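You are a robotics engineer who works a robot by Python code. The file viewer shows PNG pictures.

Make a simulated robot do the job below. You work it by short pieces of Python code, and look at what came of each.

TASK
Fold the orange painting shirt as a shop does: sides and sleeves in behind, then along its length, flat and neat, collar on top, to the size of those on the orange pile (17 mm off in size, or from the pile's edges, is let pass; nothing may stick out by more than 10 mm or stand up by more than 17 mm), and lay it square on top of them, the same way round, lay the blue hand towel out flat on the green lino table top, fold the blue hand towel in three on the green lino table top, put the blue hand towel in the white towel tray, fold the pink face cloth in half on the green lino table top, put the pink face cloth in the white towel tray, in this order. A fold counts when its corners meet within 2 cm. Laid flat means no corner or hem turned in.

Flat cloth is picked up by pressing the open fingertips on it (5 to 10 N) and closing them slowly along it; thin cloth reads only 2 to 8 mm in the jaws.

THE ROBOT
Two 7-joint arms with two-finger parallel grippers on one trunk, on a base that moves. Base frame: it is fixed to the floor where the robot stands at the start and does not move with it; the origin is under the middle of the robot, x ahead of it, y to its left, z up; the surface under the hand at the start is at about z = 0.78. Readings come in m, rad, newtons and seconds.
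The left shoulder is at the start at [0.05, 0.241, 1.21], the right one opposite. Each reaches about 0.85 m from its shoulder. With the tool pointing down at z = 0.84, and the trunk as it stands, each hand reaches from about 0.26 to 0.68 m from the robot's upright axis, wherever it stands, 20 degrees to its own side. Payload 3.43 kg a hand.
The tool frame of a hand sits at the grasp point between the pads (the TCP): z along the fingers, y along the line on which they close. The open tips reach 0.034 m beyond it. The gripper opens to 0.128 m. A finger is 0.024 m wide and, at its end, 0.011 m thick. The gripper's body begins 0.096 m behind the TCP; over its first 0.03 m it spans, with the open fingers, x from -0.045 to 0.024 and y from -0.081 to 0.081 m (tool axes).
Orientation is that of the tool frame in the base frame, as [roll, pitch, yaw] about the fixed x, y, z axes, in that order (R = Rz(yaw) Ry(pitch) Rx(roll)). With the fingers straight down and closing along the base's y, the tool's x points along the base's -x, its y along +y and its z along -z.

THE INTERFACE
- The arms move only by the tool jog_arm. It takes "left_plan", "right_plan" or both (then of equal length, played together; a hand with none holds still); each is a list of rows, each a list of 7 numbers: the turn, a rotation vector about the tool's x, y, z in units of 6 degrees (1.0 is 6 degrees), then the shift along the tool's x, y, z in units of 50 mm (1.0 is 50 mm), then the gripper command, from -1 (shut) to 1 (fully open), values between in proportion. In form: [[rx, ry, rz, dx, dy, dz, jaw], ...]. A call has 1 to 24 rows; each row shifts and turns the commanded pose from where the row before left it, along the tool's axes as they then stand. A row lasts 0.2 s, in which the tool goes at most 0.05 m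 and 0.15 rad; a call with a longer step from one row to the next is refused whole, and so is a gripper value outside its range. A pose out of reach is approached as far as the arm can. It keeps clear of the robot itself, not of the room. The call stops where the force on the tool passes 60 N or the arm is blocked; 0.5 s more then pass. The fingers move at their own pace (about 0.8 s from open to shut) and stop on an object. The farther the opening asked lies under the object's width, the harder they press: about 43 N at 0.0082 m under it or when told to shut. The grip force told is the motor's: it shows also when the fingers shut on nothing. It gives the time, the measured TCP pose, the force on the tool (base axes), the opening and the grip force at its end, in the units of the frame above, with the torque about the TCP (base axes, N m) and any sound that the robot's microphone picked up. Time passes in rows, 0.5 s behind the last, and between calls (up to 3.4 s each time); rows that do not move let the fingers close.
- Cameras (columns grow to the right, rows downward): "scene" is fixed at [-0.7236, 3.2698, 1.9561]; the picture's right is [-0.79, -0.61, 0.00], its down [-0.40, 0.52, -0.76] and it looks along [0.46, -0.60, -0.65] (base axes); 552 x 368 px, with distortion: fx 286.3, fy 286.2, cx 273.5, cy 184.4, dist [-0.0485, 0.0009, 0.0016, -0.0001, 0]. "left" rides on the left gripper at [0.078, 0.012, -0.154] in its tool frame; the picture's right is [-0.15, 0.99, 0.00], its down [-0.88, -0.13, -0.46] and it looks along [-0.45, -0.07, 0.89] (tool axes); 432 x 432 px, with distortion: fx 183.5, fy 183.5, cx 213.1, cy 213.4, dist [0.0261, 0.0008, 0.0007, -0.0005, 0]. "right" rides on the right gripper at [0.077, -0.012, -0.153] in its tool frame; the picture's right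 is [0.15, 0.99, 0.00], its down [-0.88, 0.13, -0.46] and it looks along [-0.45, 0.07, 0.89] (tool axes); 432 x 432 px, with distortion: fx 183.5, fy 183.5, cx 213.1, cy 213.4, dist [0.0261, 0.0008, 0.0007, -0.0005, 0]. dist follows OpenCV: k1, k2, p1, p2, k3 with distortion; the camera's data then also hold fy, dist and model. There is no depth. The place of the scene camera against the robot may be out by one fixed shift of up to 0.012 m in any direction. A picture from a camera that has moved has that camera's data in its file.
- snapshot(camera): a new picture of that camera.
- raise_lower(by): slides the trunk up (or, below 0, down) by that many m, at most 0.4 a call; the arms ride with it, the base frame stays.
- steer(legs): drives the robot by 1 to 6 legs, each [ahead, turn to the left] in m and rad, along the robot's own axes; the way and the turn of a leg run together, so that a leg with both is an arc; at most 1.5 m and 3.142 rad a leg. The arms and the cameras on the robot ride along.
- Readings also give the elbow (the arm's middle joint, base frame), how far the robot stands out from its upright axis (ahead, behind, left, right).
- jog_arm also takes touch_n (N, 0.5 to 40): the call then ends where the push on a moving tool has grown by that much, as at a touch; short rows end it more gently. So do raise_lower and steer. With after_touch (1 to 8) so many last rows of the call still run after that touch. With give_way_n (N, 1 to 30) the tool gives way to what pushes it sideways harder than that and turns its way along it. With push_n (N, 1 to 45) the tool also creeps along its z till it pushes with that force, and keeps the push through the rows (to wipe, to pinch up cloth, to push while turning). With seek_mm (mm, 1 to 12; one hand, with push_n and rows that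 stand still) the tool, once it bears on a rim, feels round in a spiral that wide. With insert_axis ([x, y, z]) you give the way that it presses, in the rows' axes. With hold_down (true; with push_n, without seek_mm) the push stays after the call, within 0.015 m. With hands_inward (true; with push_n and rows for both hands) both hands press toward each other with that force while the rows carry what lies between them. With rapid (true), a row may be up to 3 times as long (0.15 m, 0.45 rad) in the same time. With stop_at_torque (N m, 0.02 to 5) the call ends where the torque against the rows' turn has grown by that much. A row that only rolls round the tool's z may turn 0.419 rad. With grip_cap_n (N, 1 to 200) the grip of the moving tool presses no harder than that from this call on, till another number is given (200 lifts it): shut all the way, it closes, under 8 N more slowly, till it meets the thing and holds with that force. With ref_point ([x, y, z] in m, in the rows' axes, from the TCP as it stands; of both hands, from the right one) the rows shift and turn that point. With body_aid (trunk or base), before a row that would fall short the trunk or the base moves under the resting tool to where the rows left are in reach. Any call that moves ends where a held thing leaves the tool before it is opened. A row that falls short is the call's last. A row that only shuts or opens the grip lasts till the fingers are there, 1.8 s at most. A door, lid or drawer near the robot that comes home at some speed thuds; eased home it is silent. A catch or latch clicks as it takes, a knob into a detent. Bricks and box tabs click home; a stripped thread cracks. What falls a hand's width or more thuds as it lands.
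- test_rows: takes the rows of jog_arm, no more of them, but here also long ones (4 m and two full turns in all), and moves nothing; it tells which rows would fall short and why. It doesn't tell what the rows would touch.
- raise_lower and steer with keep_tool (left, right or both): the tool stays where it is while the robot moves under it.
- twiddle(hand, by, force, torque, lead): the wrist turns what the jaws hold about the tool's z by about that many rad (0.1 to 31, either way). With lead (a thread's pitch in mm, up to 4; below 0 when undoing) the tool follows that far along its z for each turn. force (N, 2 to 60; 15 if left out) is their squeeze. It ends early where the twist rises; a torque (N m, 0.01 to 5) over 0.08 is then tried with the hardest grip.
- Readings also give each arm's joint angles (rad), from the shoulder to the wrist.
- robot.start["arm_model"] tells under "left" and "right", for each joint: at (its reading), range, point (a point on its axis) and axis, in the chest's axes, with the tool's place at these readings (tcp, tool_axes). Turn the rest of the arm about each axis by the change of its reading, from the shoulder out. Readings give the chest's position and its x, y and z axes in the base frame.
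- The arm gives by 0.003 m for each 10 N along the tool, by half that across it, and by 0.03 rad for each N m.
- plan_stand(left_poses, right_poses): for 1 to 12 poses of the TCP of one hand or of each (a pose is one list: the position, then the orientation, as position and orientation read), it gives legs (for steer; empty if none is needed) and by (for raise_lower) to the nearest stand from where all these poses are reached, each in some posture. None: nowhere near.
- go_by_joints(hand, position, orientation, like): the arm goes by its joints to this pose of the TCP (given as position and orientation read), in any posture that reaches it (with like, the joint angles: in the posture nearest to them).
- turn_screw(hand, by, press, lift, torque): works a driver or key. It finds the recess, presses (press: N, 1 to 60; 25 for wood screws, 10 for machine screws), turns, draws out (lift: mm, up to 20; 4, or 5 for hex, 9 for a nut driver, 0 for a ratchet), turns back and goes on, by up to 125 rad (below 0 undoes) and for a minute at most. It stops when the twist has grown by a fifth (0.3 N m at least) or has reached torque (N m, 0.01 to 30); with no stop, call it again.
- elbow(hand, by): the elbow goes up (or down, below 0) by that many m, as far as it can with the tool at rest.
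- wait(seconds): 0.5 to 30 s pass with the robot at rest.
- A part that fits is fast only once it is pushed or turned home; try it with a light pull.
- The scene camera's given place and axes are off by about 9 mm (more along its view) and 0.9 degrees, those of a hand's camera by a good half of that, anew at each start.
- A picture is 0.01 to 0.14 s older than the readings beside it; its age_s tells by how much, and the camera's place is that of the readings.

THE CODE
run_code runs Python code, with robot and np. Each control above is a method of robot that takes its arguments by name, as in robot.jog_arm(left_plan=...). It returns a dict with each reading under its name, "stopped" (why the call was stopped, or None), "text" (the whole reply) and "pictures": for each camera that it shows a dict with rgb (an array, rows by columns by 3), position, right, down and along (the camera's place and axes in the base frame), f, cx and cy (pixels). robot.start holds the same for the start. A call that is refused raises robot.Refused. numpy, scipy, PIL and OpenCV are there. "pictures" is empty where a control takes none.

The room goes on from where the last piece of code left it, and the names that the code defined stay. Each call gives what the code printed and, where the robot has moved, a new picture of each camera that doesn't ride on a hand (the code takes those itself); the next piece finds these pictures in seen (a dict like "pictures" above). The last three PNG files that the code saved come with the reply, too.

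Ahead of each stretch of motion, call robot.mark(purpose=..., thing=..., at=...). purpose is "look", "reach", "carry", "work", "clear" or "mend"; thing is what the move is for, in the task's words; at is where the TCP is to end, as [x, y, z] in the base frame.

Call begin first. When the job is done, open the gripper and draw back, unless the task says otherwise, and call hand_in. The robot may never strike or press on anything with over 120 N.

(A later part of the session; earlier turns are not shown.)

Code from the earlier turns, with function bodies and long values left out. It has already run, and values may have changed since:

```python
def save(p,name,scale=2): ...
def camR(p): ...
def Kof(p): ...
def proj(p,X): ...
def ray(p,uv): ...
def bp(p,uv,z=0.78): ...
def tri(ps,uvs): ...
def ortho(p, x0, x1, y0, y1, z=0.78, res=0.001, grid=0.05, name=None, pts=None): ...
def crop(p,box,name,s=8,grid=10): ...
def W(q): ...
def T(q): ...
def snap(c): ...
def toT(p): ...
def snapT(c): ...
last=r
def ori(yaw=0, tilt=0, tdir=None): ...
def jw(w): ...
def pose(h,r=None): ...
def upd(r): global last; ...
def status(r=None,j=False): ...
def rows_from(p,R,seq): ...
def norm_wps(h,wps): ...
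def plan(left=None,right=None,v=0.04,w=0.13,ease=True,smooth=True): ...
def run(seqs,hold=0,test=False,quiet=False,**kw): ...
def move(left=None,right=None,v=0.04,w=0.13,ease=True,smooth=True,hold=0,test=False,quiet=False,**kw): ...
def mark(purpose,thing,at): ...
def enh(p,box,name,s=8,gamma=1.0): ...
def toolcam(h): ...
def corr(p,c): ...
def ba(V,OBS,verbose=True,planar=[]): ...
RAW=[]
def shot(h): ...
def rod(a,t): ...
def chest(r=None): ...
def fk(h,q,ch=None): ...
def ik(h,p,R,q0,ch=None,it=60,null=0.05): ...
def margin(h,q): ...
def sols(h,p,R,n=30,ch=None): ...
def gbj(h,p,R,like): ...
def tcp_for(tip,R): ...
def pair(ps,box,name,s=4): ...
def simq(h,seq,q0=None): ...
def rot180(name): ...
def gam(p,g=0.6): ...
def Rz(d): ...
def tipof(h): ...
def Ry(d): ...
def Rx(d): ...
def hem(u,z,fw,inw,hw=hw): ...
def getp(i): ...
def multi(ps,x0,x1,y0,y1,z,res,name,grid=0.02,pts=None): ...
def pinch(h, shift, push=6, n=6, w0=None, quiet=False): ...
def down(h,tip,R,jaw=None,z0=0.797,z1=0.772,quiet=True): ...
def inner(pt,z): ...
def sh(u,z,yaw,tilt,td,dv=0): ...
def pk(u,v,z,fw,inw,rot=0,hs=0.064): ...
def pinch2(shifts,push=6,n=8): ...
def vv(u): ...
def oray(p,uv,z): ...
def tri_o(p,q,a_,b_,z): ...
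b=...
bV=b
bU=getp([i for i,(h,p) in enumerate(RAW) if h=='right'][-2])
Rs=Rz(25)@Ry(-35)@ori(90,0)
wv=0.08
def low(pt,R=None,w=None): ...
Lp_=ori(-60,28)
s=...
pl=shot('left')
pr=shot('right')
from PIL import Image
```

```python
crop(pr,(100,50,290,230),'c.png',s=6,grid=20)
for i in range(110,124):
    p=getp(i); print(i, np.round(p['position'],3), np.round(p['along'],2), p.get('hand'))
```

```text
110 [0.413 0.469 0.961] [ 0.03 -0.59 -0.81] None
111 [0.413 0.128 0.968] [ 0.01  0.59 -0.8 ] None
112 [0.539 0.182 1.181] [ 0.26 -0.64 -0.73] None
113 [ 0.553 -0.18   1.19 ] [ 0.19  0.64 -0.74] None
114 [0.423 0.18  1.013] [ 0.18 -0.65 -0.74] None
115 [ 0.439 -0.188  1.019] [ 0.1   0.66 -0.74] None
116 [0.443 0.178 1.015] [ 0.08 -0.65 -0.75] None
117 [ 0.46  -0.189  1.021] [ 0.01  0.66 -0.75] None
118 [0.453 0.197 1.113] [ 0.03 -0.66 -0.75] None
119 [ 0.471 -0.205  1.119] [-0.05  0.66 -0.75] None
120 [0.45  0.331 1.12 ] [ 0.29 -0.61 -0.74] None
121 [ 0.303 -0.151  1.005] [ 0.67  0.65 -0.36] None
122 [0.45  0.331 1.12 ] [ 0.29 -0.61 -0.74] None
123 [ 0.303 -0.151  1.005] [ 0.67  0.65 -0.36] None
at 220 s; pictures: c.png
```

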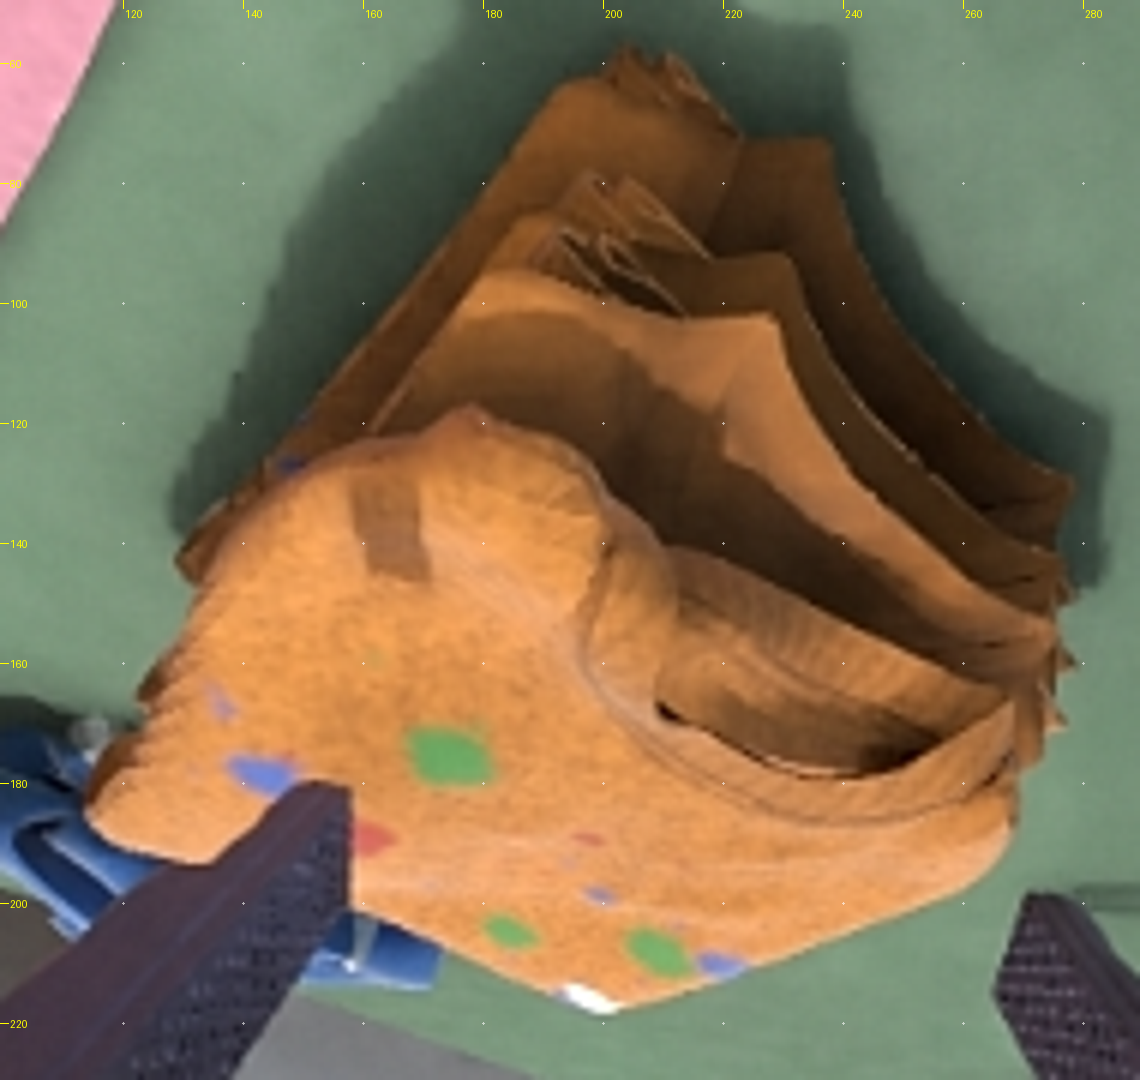

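```python
def lowL(pt,R,w):  # inner tip of the lower finger at pt
    s=1 if R[2,1]>0 else -1
    return tcp_for(np.array(pt)+s*w/2*R[:,1],R)
for hd,tl in [(-60,65),(-50,60),(-45,55),(-60,55),(-70,60)]:
    R=ori(hd+90,tl,hd)
    d=R[:,2].copy(); d[2]=0; d/=np.linalg.norm(d)
    a=np.array([0.43,-0.05,0.855])
    wp=[(lowL(a-0.11*d+[0,0,0.05],R,0.06),R,jw(0.06)),(lowL(a-0.07*d,R,0.06),R),(lowL(a,R,0.06),R)]
    s=plan(left=wp)
    print(hd,tl,simq('left',s['left']))
    t=move(left=wp,test=True)
R=ori(0,8)
wp=[(np.array([0.515,0,0.99]),R,1),(tcp_for([0.597,0,0.89],R),R),(tcp_for([0.597,0,0.85],R),R)]
print(simq('right',plan(right=wp)['right'])); t=move(right=wp,test=True)
```

```text
-60 65 (array([ 0.38, -0.2 , -1.36,  1.59, -0.15, -0.8 ,  2.1 ]), np.float64(0.0), np.float64(0.2), array([0.27, 0.44, 0.93]))
TEST 18 left hand would fall short: row 10, 11, 12, 13, 14 (row 10: the arm would meet the robot's body; short by 0.016 m and 0.122 rad; another posture of the arm reaches the last pose; with body_aid the robot looks for a place from which the rows are in reach)
-50 60 (array([ 0.38, -0.31, -1.42,  1.53, -0.29, -1.03,  2.29]), np.float64(0.0), np.float64(0.09), array([0.26, 0.41, 0.94]))
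TEST 19 left hand would fall short: row 8, 9, 10, 11, 12, 13, 14, 15 (row 8: the arm would meet the robot's body; short by 0.009 m and 0.07 rad; no clear posture reaches the last pose from here; it does with the tool turned by [-0.192, -0.087, -0.157] rad about the base axes; with body_aid the robot looks for a place from which the rows are in reach)
-45 55 (array([ 0.43, -0.39, -1.44,  1.47, -0.26, -1.18,  2.36]), np.float64(0.0), np.float64(0.01), array([0.27, 0.38, 0.96]))
TEST 19 left hand would fall short: row 8, 9, 10, 11, 12, 13, 14, 15, 16, 17, 18, 19 (row 8: the arm would meet the robot's body; short by 0.012 m and 0.105 rad; no clear posture reaches the last pose from here; it does with the tool turned by [-0.122, 0.087, -0.209] rad about the base axes; with body_aid the robot looks for a place from which the rows are in reach)
-60 55 (array([ 0.58, -0.27, -1.43,  1.54,  0.07, -1.02,  2.16]), np.float64(0.0), np.float64(0.13), array([0.32, 0.42, 0.97]))
TEST 18 left hand would fall short: row 10, 11, 12, 13, 14 (row 10: the arm would meet the robot's body; short by 0.014 m and 0.105 rad; another posture of the arm reaches the last pose; with body_aid the robot looks for a place from which the rows are in reach)
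-70 60 (array([ 0.57, -0.17, -1.38,  1.57,  0.24, -0.81,  1.92]), np.float64(0.0), np.float64(0.23), array([0.32, 0.45, 0.96]))
TEST 17 left hand would fall short: row 13 (row 13: the arm would meet the robot's body; short by 0.012 m and 0.087 rad; another posture of the arm reaches the last pose; with body_aid the robot looks for a place from which the rows are in reach)
(array([ 1.23,  0.98, -1.43,  1.8 ,  1.25, -1.38,  0.85]), np.float64(0.0322), np.float64(0.0), array([ 0.34, -0.21,  1.15]))
TEST 12 right hand would fall short: row 2, 3, 4, 5 (row 2: joint 4 at its end (1 is at the shoulder); short by 0.015 m and 0.105 rad; another posture of the arm reaches the last pose; with body_aid the robot looks for a place from which the rows are in reach)
at 220 s; pictures: scene
```

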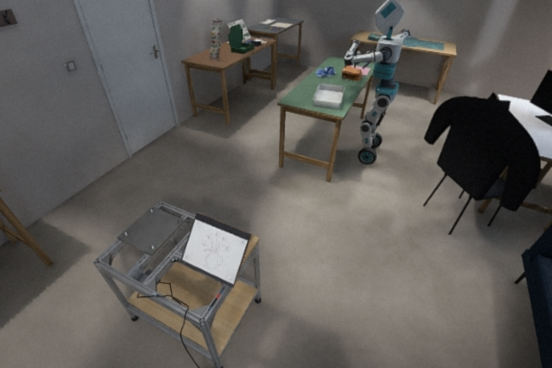

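```python
R=ori(0,8)
wp=[(np.array([0.49,-0.06,0.95]),ori(30,34),1),(np.array([0.54,-0.02,0.985]),ori(8,16),1),(tcp_for([0.597,0,0.89],R),R),(tcp_for([0.597,0,0.85],R),R)]
print(simq('right',plan(right=wp)['right'])); t=move(right=wp,test=True)
for hd,tl,fl in [(-75,60,0),(-70,55,0),(-80,60,0),(-65,60,-180),(-55,60,-180)]:
    R=ori(hd+90+fl,tl,hd)
    wp=[(lowL([0.41,0.06,0.91],R,0.06),R,jw(0.06)),(lowL([0.398,0.0,0.857],R,0.06),R),(lowL([0.432,-0.02,0.857],R,0.06),R),(lowL([0.435,-0.055,0.857],R,0.06),R),(lowL([0.375,-0.055,0.857],R,0.06),R)]
    s=plan(left=wp,v=0.03)
    print(hd,tl,fl,simq('left',s['left']))
    t=move(left=wp,test=True,v=0.03)
```

```text
(array([ 1.22,  0.98, -1.42,  1.8 ,  1.25, -1.39,  0.84]), np.float64(0.0), np.float64(0.09), array([ 0.34, -0.21,  1.15]))
TEST 10 every row is in reach
-75 60 0 (array([ 0.5 , -0.17, -1.42,  1.65,  0.23, -0.85,  1.87]), np.float64(0.0), np.float64(0.23), array([0.3 , 0.45, 0.95]))
TEST 20 every row is in reach
-70 55 0 (array([ 0.55, -0.24, -1.46,  1.63,  0.17, -1.  ,  2.02]), np.float64(0.0), np.float64(0.16), array([0.31, 0.43, 0.96]))
TEST 21 every row is in reach
-80 60 0 (array([ 0.57, -0.16, -1.42,  1.63,  0.39, -0.8 ,  1.76]), np.float64(0.0), np.float64(0.25), array([0.32, 0.45, 0.96]))
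TEST 20 every row is in reach
-65 60 -180 (array([ 0.86, -0.24, -1.77,  1.66,  0.03, -0.95, -0.51]), np.float64(0.0), np.float64(0.16), array([0.37, 0.43, 1.01]))
TEST 22 left hand would fall short: row 21 (row 21: the arm would meet the robot's body; short by 0.011 m and 0.0 rad; another posture of the arm reaches the last pose; with body_aid the robot looks for a place from which the rows are in reach)
-55 60 -180 (array([ 0.76, -0.32, -1.78,  1.62, -0.11, -1.14, -0.41]), np.float64(0.0), np.float64(0.08), array([0.35, 0.41, 1.  ]))
TEST 21 left hand would fall short: row 15, 16, 20, 21 (row 15: the arm would meet the robot's body; short by 0.017 m and 0.0 rad; no clear posture reaches the last pose from here; it does with the base -0.1 m ahead and 0.0 to the left and the trunk moved by -0.15; it does with the tool turned by [-0.087, 0.087, -0.227] rad about the base axes; with body_aid the robot looks for a place from which the rows are in reach)
at 220 s; pictures: scene
```

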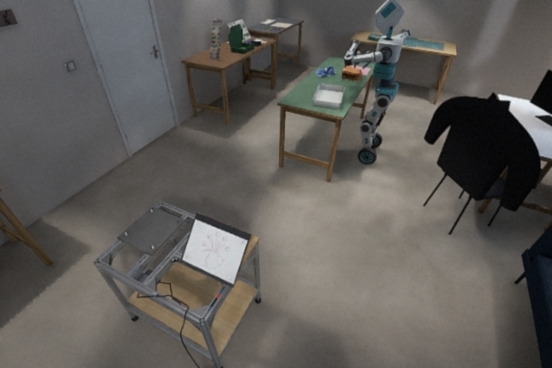

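```python
RL=ori(20,55,-70)
mark('reach','orange painting shirt (collar end and fold end)',[0.54,-0.01,0.985])
Lw=[(np.array([0.44,0.20,0.98]),ori(-20,35,-65),jw(0.07)),(lowL([0.39,0.105,0.915],RL,0.06),RL,jw(0.06))]
Rw=[(np.array([0.49,-0.06,0.95]),ori(30,34),1),(np.array([0.535,-0.01,0.98]),ori(3,12),1)]
t=move(left=Lw,right=Rw,test=True)
if 'short' not in t['text']:
    move(left=Lw,right=Rw)
    pl=shot('left'); pr=shot('right')
    save(pl,'l.png'); save(pr,'r.png')
    ortho(pr,0.36,0.66,-0.15,0.15,z=0.865,res=0.0003,grid=0.02,name='o.png')
```

```text
TEST 14 left hand would fall short: row 14 (row 14: the arm would meet the robot's body; short by 0.004 m and 0.017 rad; the last pose is in reach with the trunk moved by -0.05 m; with body_aid the robot looks for a place from which the rows are in reach)
at 220 s; pictures: scene
```

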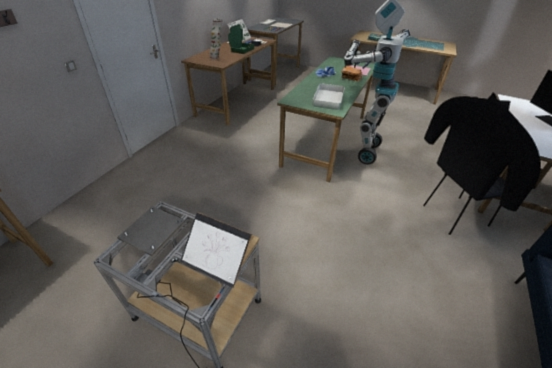

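```python
Lw=[(np.array([0.45,0.20,0.98]),ori(-20,35,-65),jw(0.07)),(lowL([0.41,0.085,0.915],RL,0.06),RL,jw(0.06))]
t=move(left=Lw,right=Rw,test=True)
if 'short' not in t['text']:
    move(left=Lw,right=Rw)
    pl=shot('left'); pr=shot('right')
    save(pl,'l.png'); save(pr,'r.png')
    ortho(pr,0.36,0.66,-0.15,0.15,z=0.865,res=0.0003,grid=0.02,name='o.png')
```

```text
TEST 14 every row is in reach
left p [0.4055 0.0947 0.9595] z [ 0.28 -0.77 -0.58] y [-0.2   0.54 -0.82] F [ 1.5  3.5 -2.9] w 0.0598 f 0.0 
right p [ 0.5345 -0.0105  0.9814] z [ 0.21  0.01 -0.98] y [-0.05  1.    0.  ] F [ 0.5 -3.3 -2.3] w 0.1281 f 0.1 
t 222.9 stopped None chest [0.105 0.276 1.211]
  | left joints allow a turn about the tool's z of: [4.363, -0.873] | right joints allow a turn about the tool's z of: [2.094, -3.84]
at 223 s; pictures: scene, l.png, r.png, o.png
```

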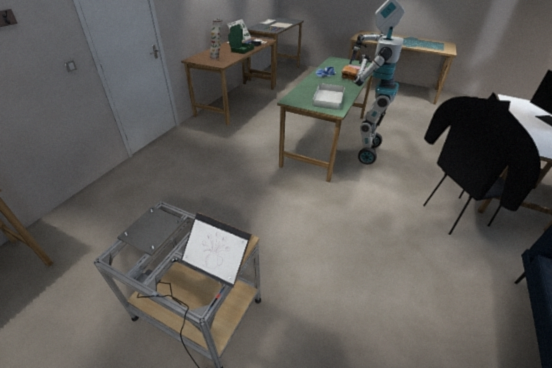

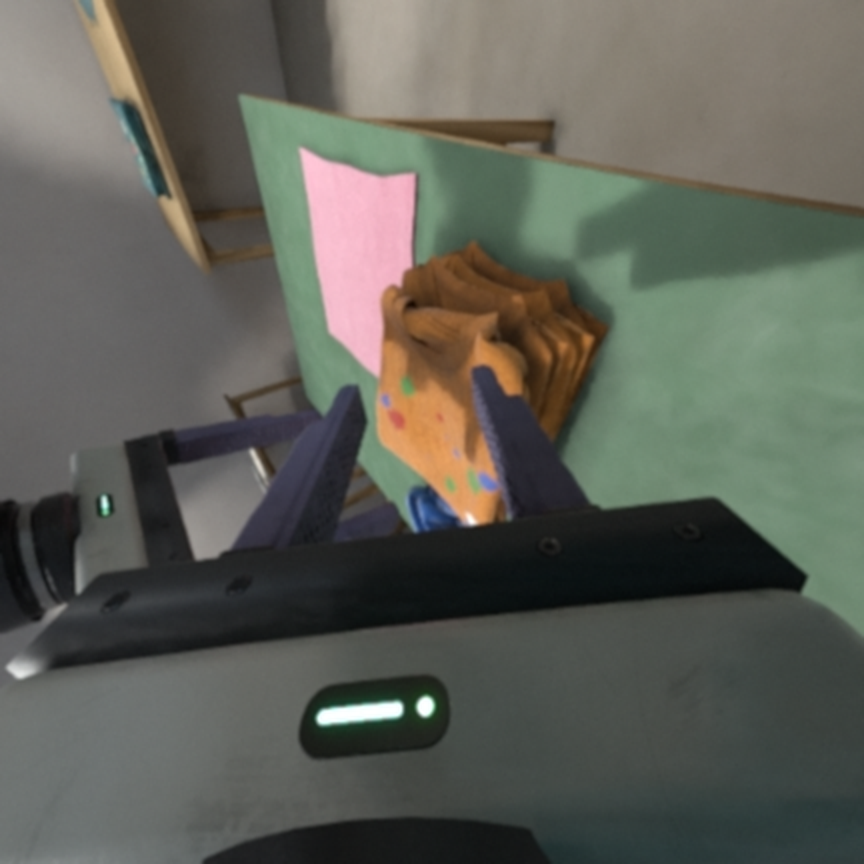

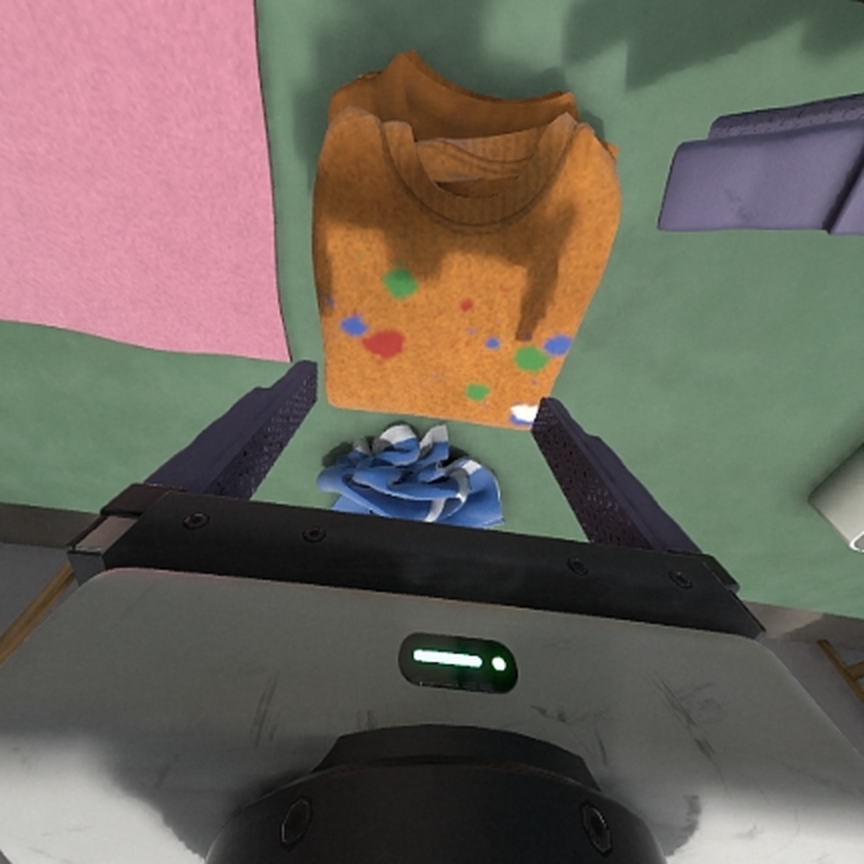

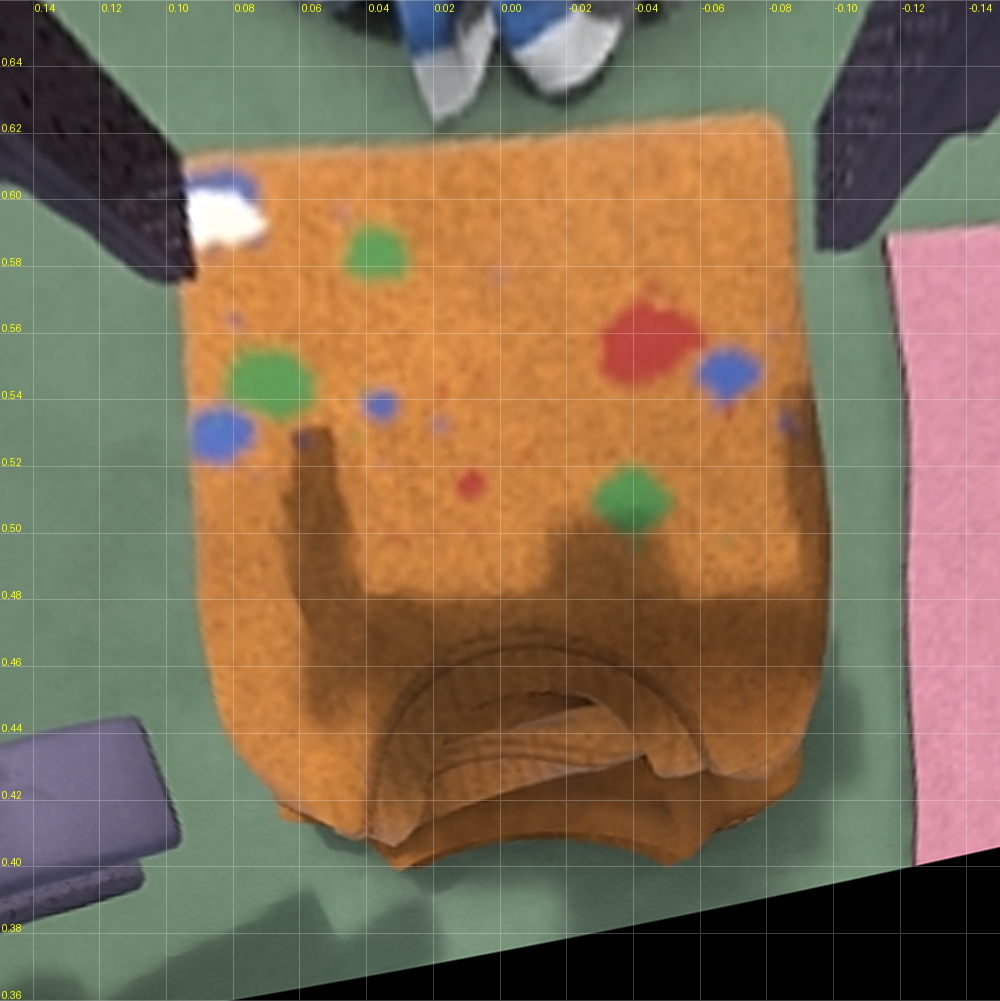

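```python
crop(pl,(175,115,310,235),'c.png',s=8,grid=10)
q=dict(pr); q['rgb']=gam(pr['rgb'],0.7) if False else pr['rgb']
crop(pr,(150,15,320,125),'c2.png',s=7,grid=10)
print(len(RAW))
```

```text
126
at 223 s; pictures: c.png, c2.png
```

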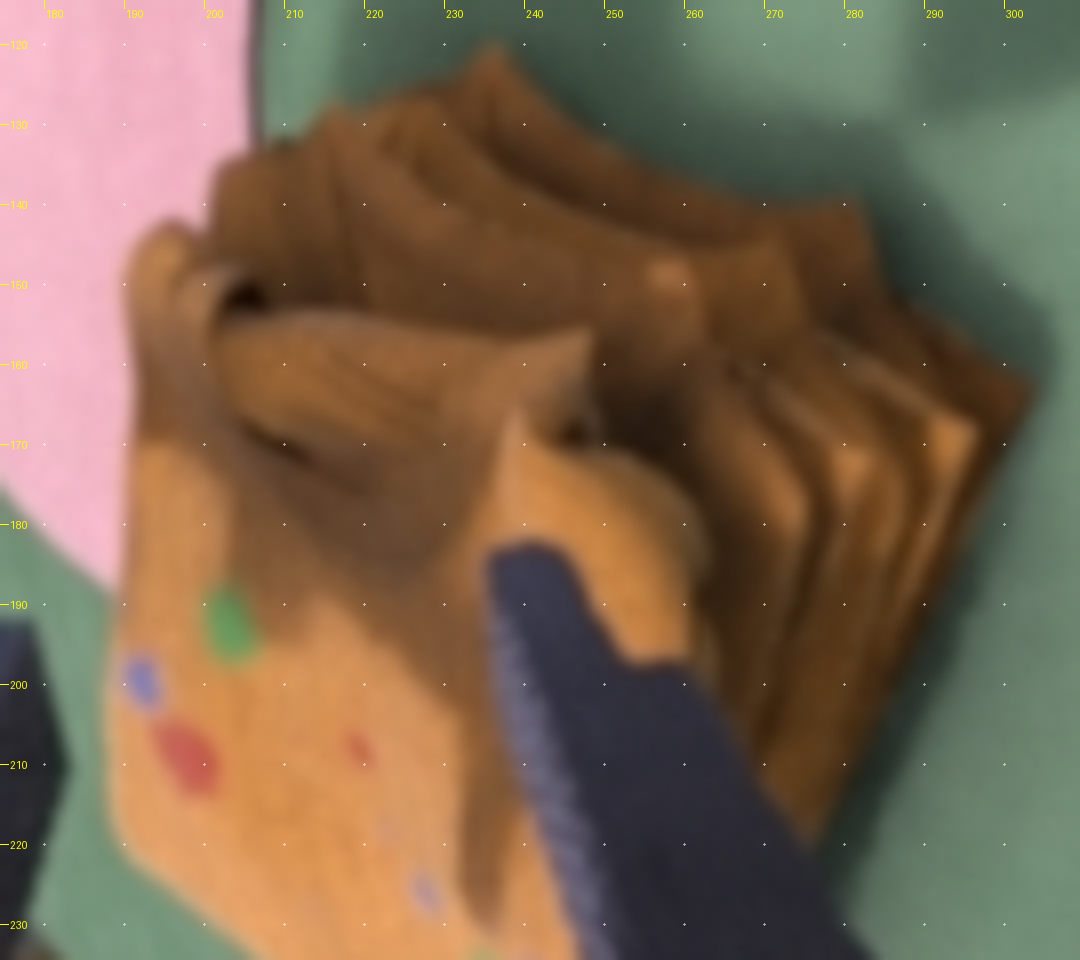

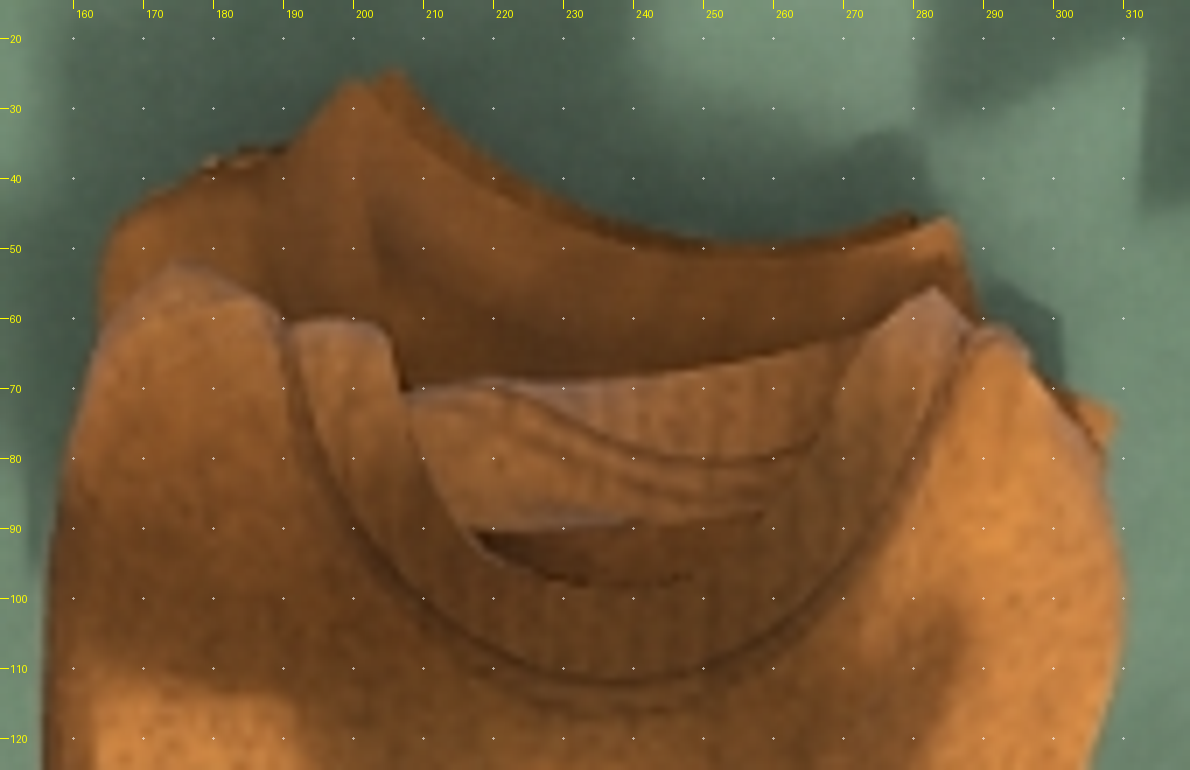

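```python
po=getp(123); pl=getp(124); pr=getp(125)
print('left tip',tri([pr,pl],[(283,55.5),(248,155.8)]), tri([pr,po],[(283,55.5),(268,166.5)]), tri([pr,pl,po],[(283,55.5),(248,155.8),(268,166.5)]))
print('left shoulder pt',tri([pr,pl],[(290.5,61),(238.5,166)]))
print('junction right',tri([pr,po],[(207,71),(210,141)]))
print('green',tri([pr,pl,po],[(200,142),(203.5,192.5),(174.5,175.5)]))
print('red',tri([pr,pl],[(192,172),(198.5,209.5)]))
print('blue r',tri([pr,pl,po],[(177,163),(192.5,200),(143.5,178.5)]))
print('green L',tri([pr,po],[(265,179),(209.5,208)]))
print('green far',tri([pr,po],[(238.5,196),(185,204.7)]))
print('dark corner',tri([pr,po],[(217.5,91),(209.5,167.5)]))
# rim: for each overhead rim px find z that matches the left-camera silhouette
def show(p,X): return np.round(proj(p,np.array(X)),1)
for px in [(215,69),(230,68.5),(245,67.5),(260,65.5),(272,63)]:
    print(px,[(z,bp(pr,px,z).round(3)[:2].tolist(),show(pl,bp(pr,px,z)).tolist(),show(po,bp(pr,px,z)).tolist()) for z in (0.846,0.854,0.862)])
```

```text
left tip (array([0.40440629, 0.03552938, 0.84798334]), [0.9021984799425737, 0.586495550828248]) (array([0.40448833, 0.03572639, 0.85135056]), [1.1772072659558277, 0.7498850591980426]) (array([0.40407284, 0.03627346, 0.84997792]), [1.6524425568183012, 1.0536076957746805, 0.9215856555008891])
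left shoulder pt (array([0.40953902, 0.04057191, 0.86974699]), [1.0466320147701615, 0.6715147274422363])
junction right (array([ 0.43445221, -0.0437001 ,  0.85191691]), [0.32887697501414787, 0.3035863744811426])
green (array([ 0.50728497, -0.03866676,  0.86931725]), [1.3537553878501944, 0.7788465514943834, 0.6745734123205592])
red (array([ 0.55060577, -0.0435967 ,  0.8772916 ]), [0.43352967988218066, 0.29339761752296534])
blue r (array([ 0.54050984, -0.06584132,  0.87787497]), [0.8518517938069882, 0.4968453964380802, 0.37398066927753354])
green L (array([0.54071708, 0.06673769, 0.87160387]), [0.6497486774283869, 0.4963029870063374])
green far (array([0.58171735, 0.03831095, 0.86729658]), [0.7853807743248163, 0.6753050802106246])
dark corner (array([ 0.44780717, -0.02764322,  0.87339263]), [0.710121186448495, 0.6111999857566417])
(215, 69) [(0.846, [[0.431, -0.035, 0.846]], [[216.7, 154.2]], [[217.1, 140.0]]), (0.854, [[0.431, -0.035, 0.854]], [[213.0, 155.1]], [[216.6, 145.4]]), (0.862, [[0.431, -0.035, 0.862]], [[209.2, 156.1]], [[216.1, 150.9]])]
(230, 68.5) [(0.846, [[0.427, -0.018, 0.846]], [[223.2, 156.0]], [[228.7, 146.9]]), (0.854, [[0.427, -0.019, 0.854]], [[219.2, 156.9]], [[228.0, 152.0]]), (0.862, [[0.427, -0.019, 0.862]], [[215.2, 157.9]], [[227.4, 157.2]])]
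(245, 67.5) [(0.846, [[0.423, -0.002, 0.846]], [[230.1, 157.7]], [[239.6, 153.1]]), (0.854, [[0.423, -0.002, 0.854]], [[225.9, 158.6]], [[238.8, 157.9]]), (0.862, [[0.423, -0.003, 0.862]], [[221.6, 159.6]], [[238.0, 162.8]])]
(260, 65.5) [(0.846, [[0.418, 0.015, 0.846]], [[237.6, 158.9]], [[250.0, 158.4]]), (0.854, [[0.418, 0.013, 0.854]], [[233.0, 159.9]], [[249.1, 163.0]]), (0.862, [[0.418, 0.012, 0.862]], [[228.3, 160.9]], [[248.2, 167.7]])]
(272, 63) [(0.846, [[0.413, 0.027, 0.846]], [[243.8, 159.4]], [[258.2, 162.0]]), (0.854, [[0.413, 0.025, 0.854]], [[239.0, 160.4]], [[257.2, 166.5]]), (0.862, [[0.414, 0.024, 0.862]], [[234.0, 161.5]], [[256.1, 171.0]])]
at 223 s; pictures: none, as the robot has not moved
```

```python
RL=ori(20,55,-70); WL=0.04
RP=ori(90,12)
mark('reach','orange painting shirt (hold it down, finger into the neck)',tcp_for([0.57,-0.045,0.86],RP))
Lw=[(lowL([0.42,0.04,0.905],RL,WL),RL,jw(WL)),(lowL([0.431,0.0,0.882],RL,WL),RL,jw(WL))]
Rw=[(np.array([0.56,-0.04,0.965]),ori(50,12),jw(0.07)),(tcp_for([0.57,-0.045,0.89],RP),RP,jw(0.055))]
t=move(left=Lw,right=Rw,test=True)
if 'short' not in t['text']:
    move(left=Lw,right=Rw,v=0.03,quiet=True)
    mark('work','orange painting shirt (hold it down)',tcp_for([0.57,-0.045,0.855],RP))
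    r=move(right=[(tcp_for([0.57,-0.045,0.845],RP),RP)],v=0.004,ease=False,touch_n=5)
    print(tipof('right'))
    pl=shot('left'); pr=shot('right')
    save(pl,'l.png'); save(pr,'r.png')
```

```text
TEST 13 every row is in reach
left p [0.4258 0.016  0.9181] z [ 0.28 -0.77 -0.57] y [-0.19  0.54 -0.82] F [ 1.8  3.6 -1.5] w 0.0398 f 0.0 
right p [ 0.5706 -0.0516  0.8915] z [-0.    0.2  -0.98] y [-1.  0.  0.] F [ 1.3 -0.5  2.9] w 0.0547 f 0.1 
t 228.5 stopped stopped in row 11 (right hand): the force on the tool changed by as much as was asked; the commanded pose now lies on the row's line, as far along as the tool got chest [0.105 0.276 1.211]
  | right joints allow a turn about the tool's z of: [4.014, -1.92] | stopped in row 11 (right hand): the force on the tool changed by as much as was asked; the commanded pose now lies on the row's line, as far along as the tool got
[ 0.57055962 -0.0446643   0.85821891]
at 229 s; pictures: scene, l.png, r.png
```

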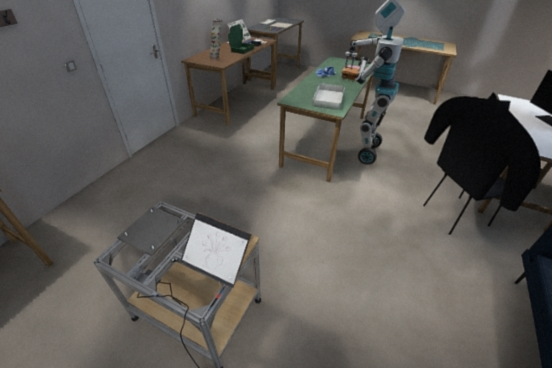

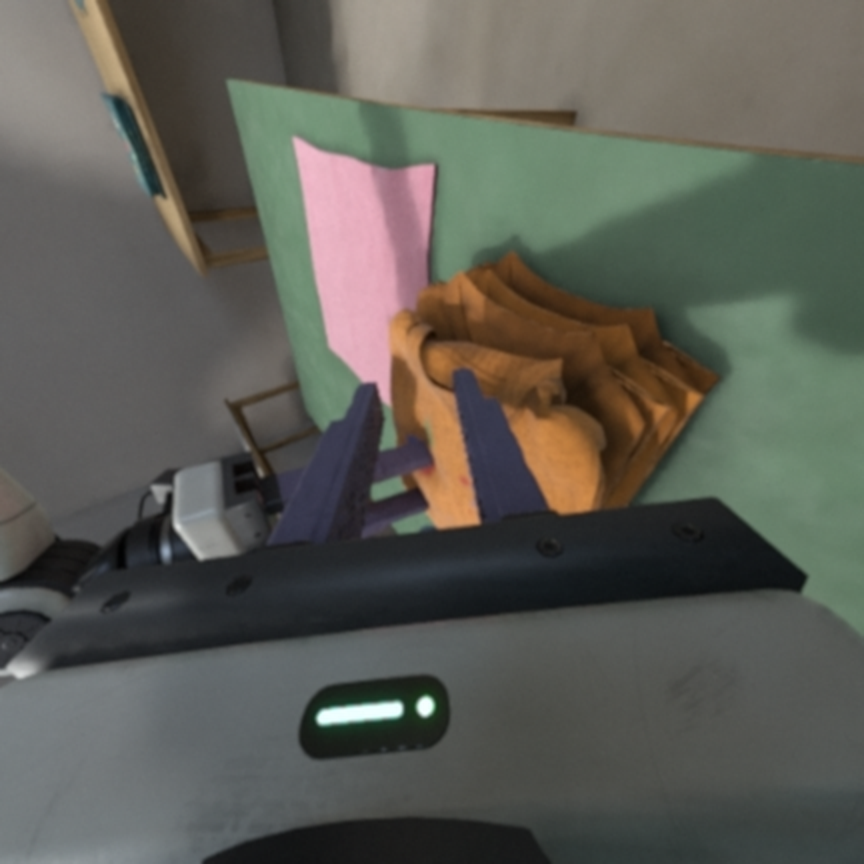

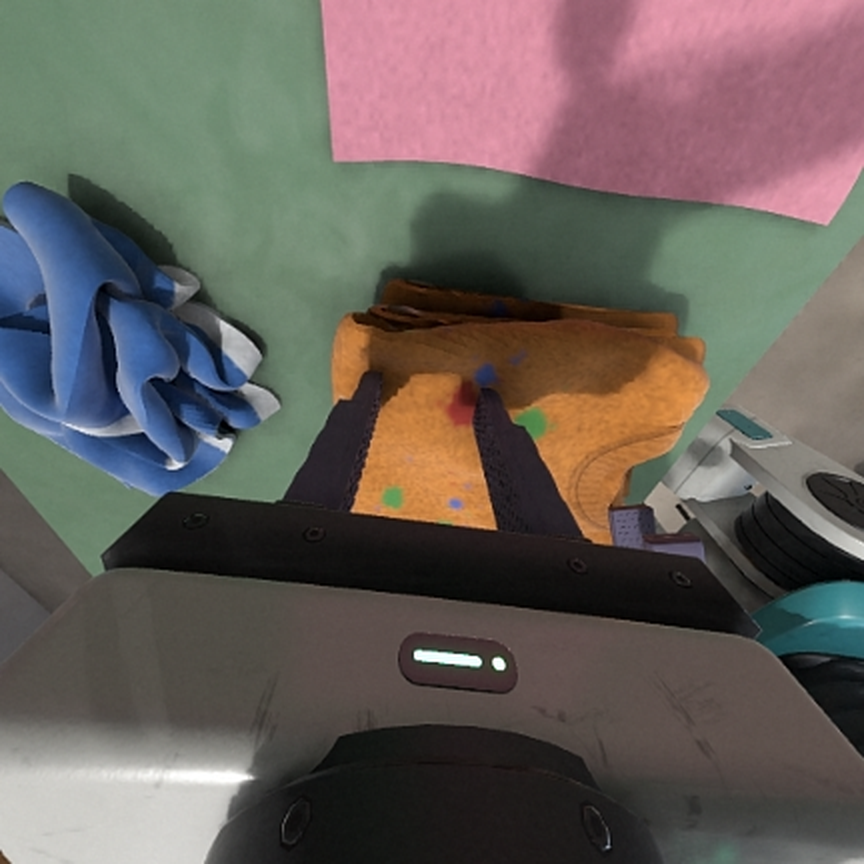

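```python
crop(pl,(185,140,305,235),'c.png',s=9,grid=10)
for X in [(0.433,-0.005,0.866),(0.44,-0.025,0.866),(0.448,-0.05,0.866),(0.4478,-0.0276,0.873),(0.4345,-0.0437,0.852)]:
    print(X,show(pl,X))
```

```text
(0.433, -0.005, 0.866) [[233.6 188.5]]
(0.44, -0.025, 0.866) [[222.4 185. ]]
(0.448, -0.05, 0.866) [[210.3 180.8]]
(0.4478, -0.0276, 0.873) [[216.2 190.8]]
(0.4345, -0.0437, 0.852) [[222.2 171.2]]
at 229 s; pictures: c.png
```

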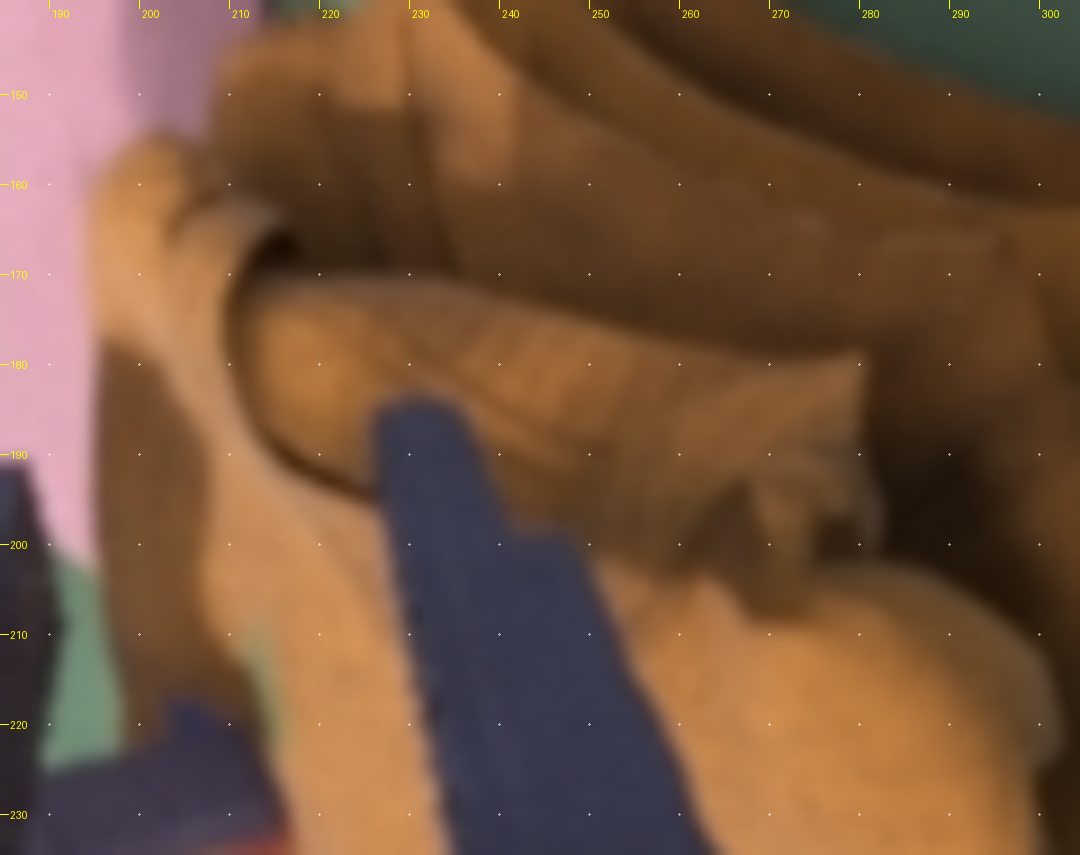

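```python
mark('work','orange painting shirt (finger into the right shoulder)',lowL([0.44,-0.042,0.863],RL,WL))
Lw=[(lowL([0.432,-0.005,0.864],RL,WL),RL),(lowL([0.436,-0.02,0.862],RL,WL),RL),(lowL([0.440,-0.042,0.862],RL,WL),RL)]
r=move(left=Lw,v=0.008,touch_n=8)
pl=shot('left'); pr=shot('right')
crop(pl,(165,140,305,235),'c.png',s=8,grid=10); crop(pr,(240,140,380,290),'c2.png',s=6,grid=10)
```

```text
left p [ 0.4346 -0.0268  0.898 ] z [ 0.28 -0.77 -0.58] y [-0.2   0.54 -0.82] F [-0.6  1.   0.8] w 0.0398 f 0.0 
right p [ 0.5706 -0.0516  0.8914] z [-0.    0.2  -0.98] y [-1.  0.  0.] F [ 1.4 -0.3  2.8] w 0.0547 f 0.0 
t 231.3 stopped None chest [0.105 0.276 1.211]
  | left joints allow a turn about the tool's z of: [2.443, -0.175]
at 231 s; pictures: scene, c.png, c2.png
```

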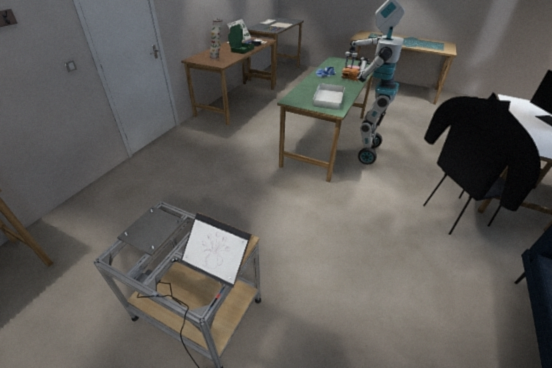

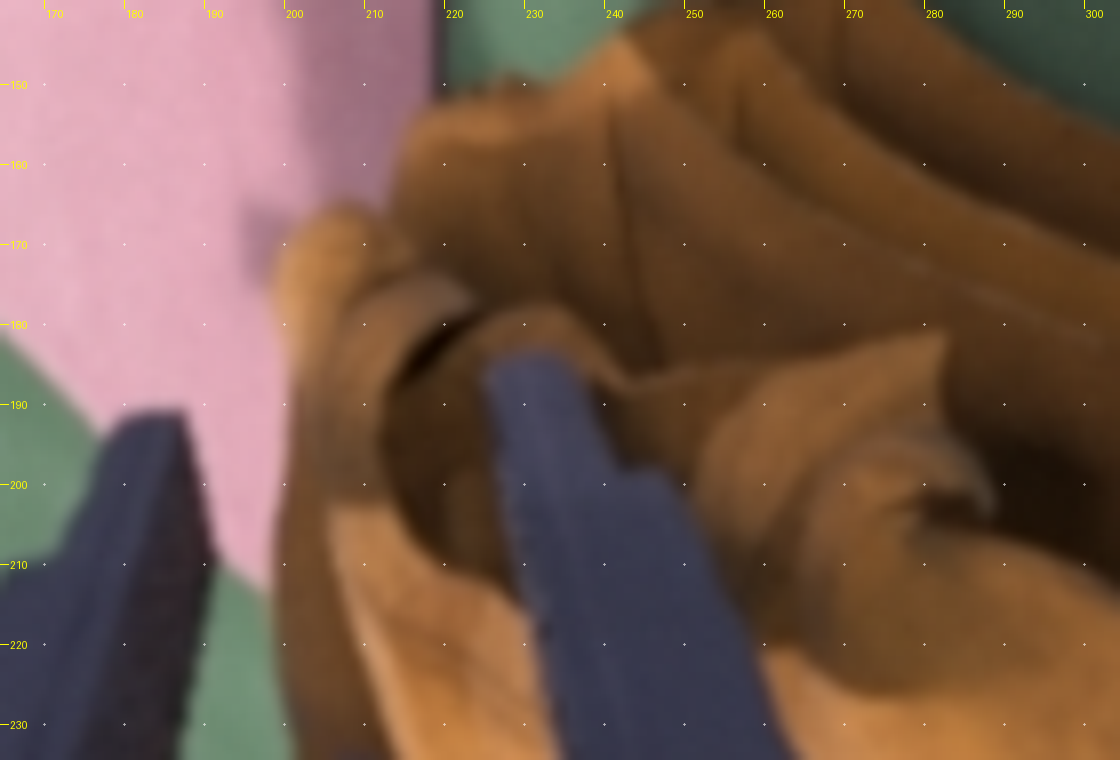

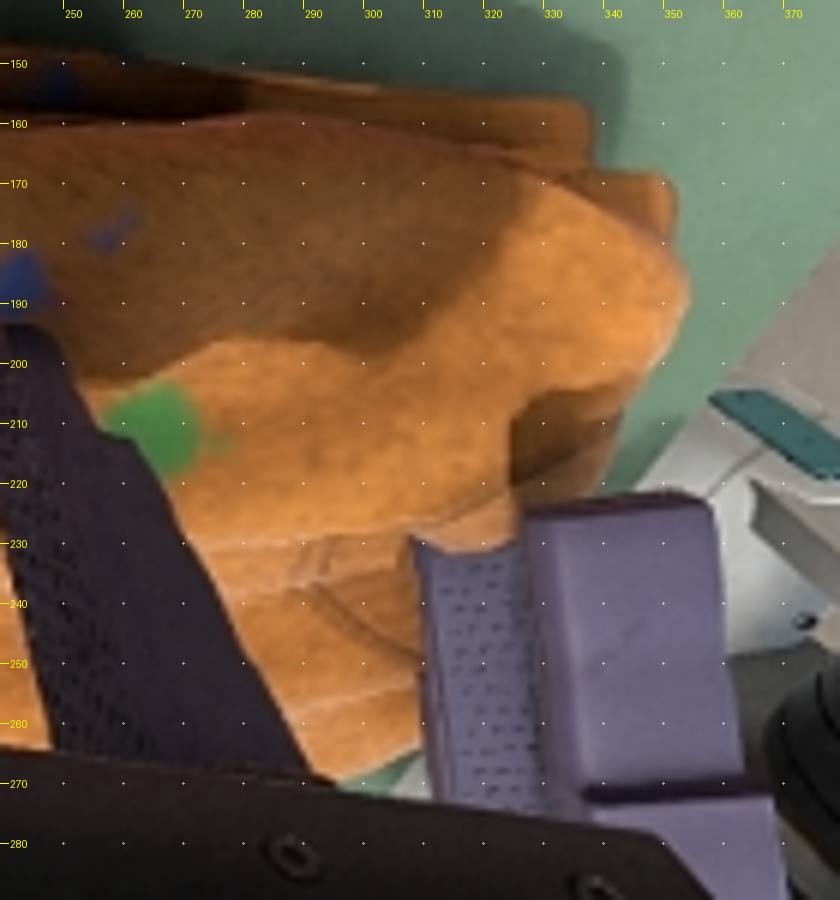

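```python
crop(pl,(150,110,380,270),'c.png',s=5,grid=10)
ortho(pr,0.38,0.64,-0.13,0.05,z=0.872,res=0.0003,grid=0.02,name='o.png')
print(bp(pl,(282.5,181),0.848), bp(getp(126),(280.5,179),0.848))
```

```text
[[0.40006669 0.00739563 0.848     ]] [[0.40329444 0.03666208 0.848     ]]
at 231 s; pictures: c.png, o.png
```

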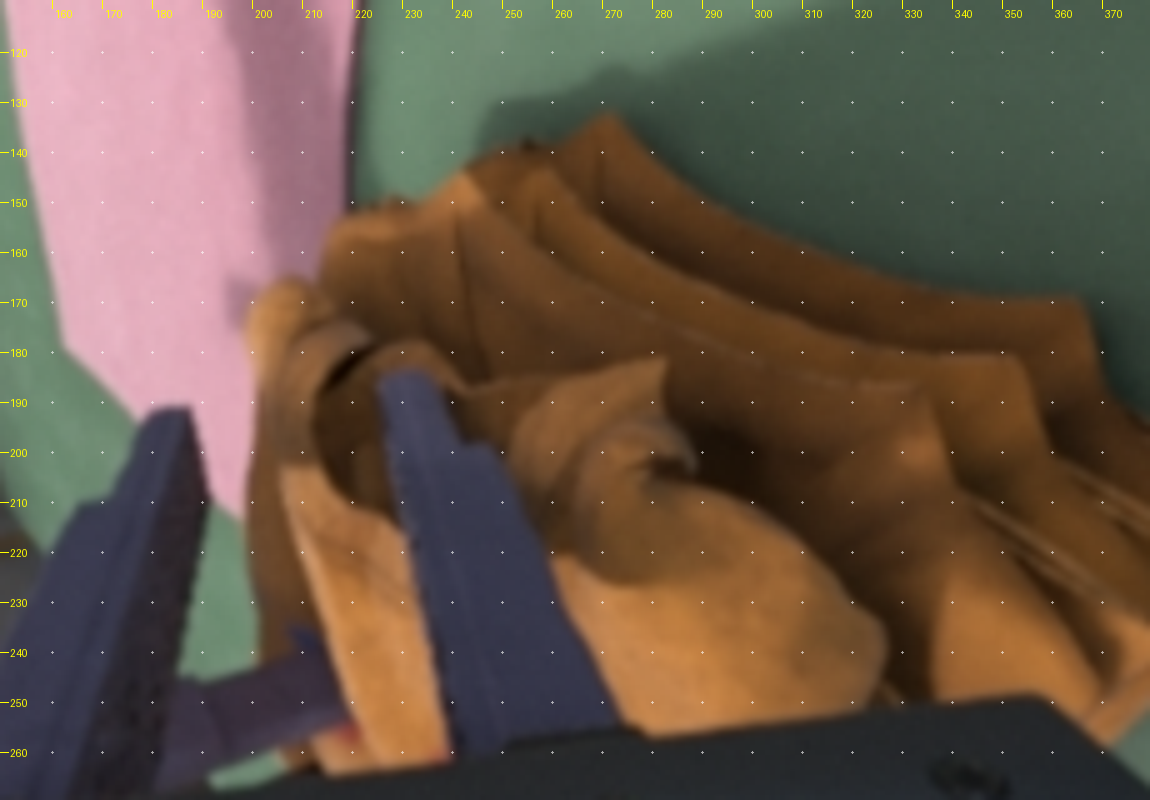

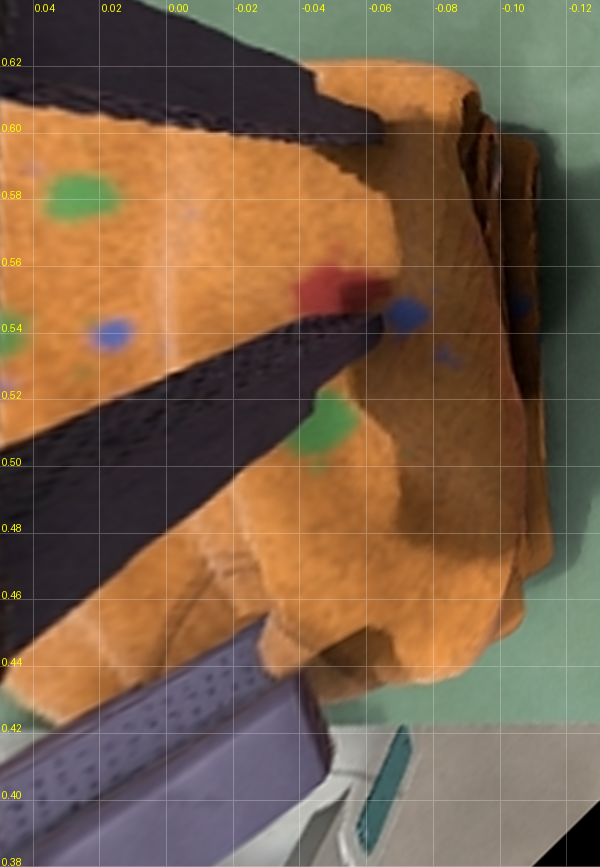

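```python
p0,R0=pose('left'); zt=RL[:,2]
mark('work','orange painting shirt (free the tucked neck tip)',p0+0.008*zt+[-0.012,0.004,0.018])
seq=[(p0,RL,jw(0.03)),(p0+0.001*zt,RL,jw(0.02)),(p0+0.004*zt,RL,jw(0.015)),(p0+0.008*zt,RL,jw(0.012)),(p0+0.008*zt,RL,-1),(p0+0.008*zt,RL,-1),(p0+0.008*zt,RL,-1)]
run({'left':seq})
p1=p0+0.008*zt
if last['left_gripper_width']>0.0012:
    move(left=[(p1+[-0.002,0.002,0.012],RL),(p1+[-0.010,0.004,0.020],RL)],v=0.008)
pl=shot('left'); pr=shot('right')
crop(pl,(150,110,380,270),'c.png',s=5,grid=10); crop(pr,(240,140,400,290),'c2.png',s=6,grid=10)
```

```text
left p [ 0.4361 -0.0326  0.8934] z [ 0.29 -0.77 -0.57] y [-0.19  0.53 -0.82] F [-2.6 -2.2 -0.2] w 0.002 f 42.9 
right p [ 0.5706 -0.0516  0.8914] z [-0.    0.2  -0.98] y [-1.  0.  0.] F [ 0.5 -0.6  1.6] w 0.0547 f 0.1 
t 234.0 stopped None chest [0.105 0.276 1.212]
  | left joints allow a turn about the tool's z of: [2.269, -0.175]
left p [ 0.4288 -0.0292  0.9128] z [ 0.27 -0.77 -0.58] y [-0.2   0.54 -0.82] F [-0.1 -1.  -1.5] w 0.002 f 43.0 
right p [ 0.5704 -0.0517  0.8914] z [-0.    0.2  -0.98] y [-1.  0.  0.] F [ 0.4 -0.5  1.1] w 0.0549 f 0.1 
t 235.3 stopped None chest [0.105 0.276 1.212]
  | left joints allow a turn about the tool's z of: [2.443, -0.175]
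at 235 s; pictures: scene, c.png, c2.png
```

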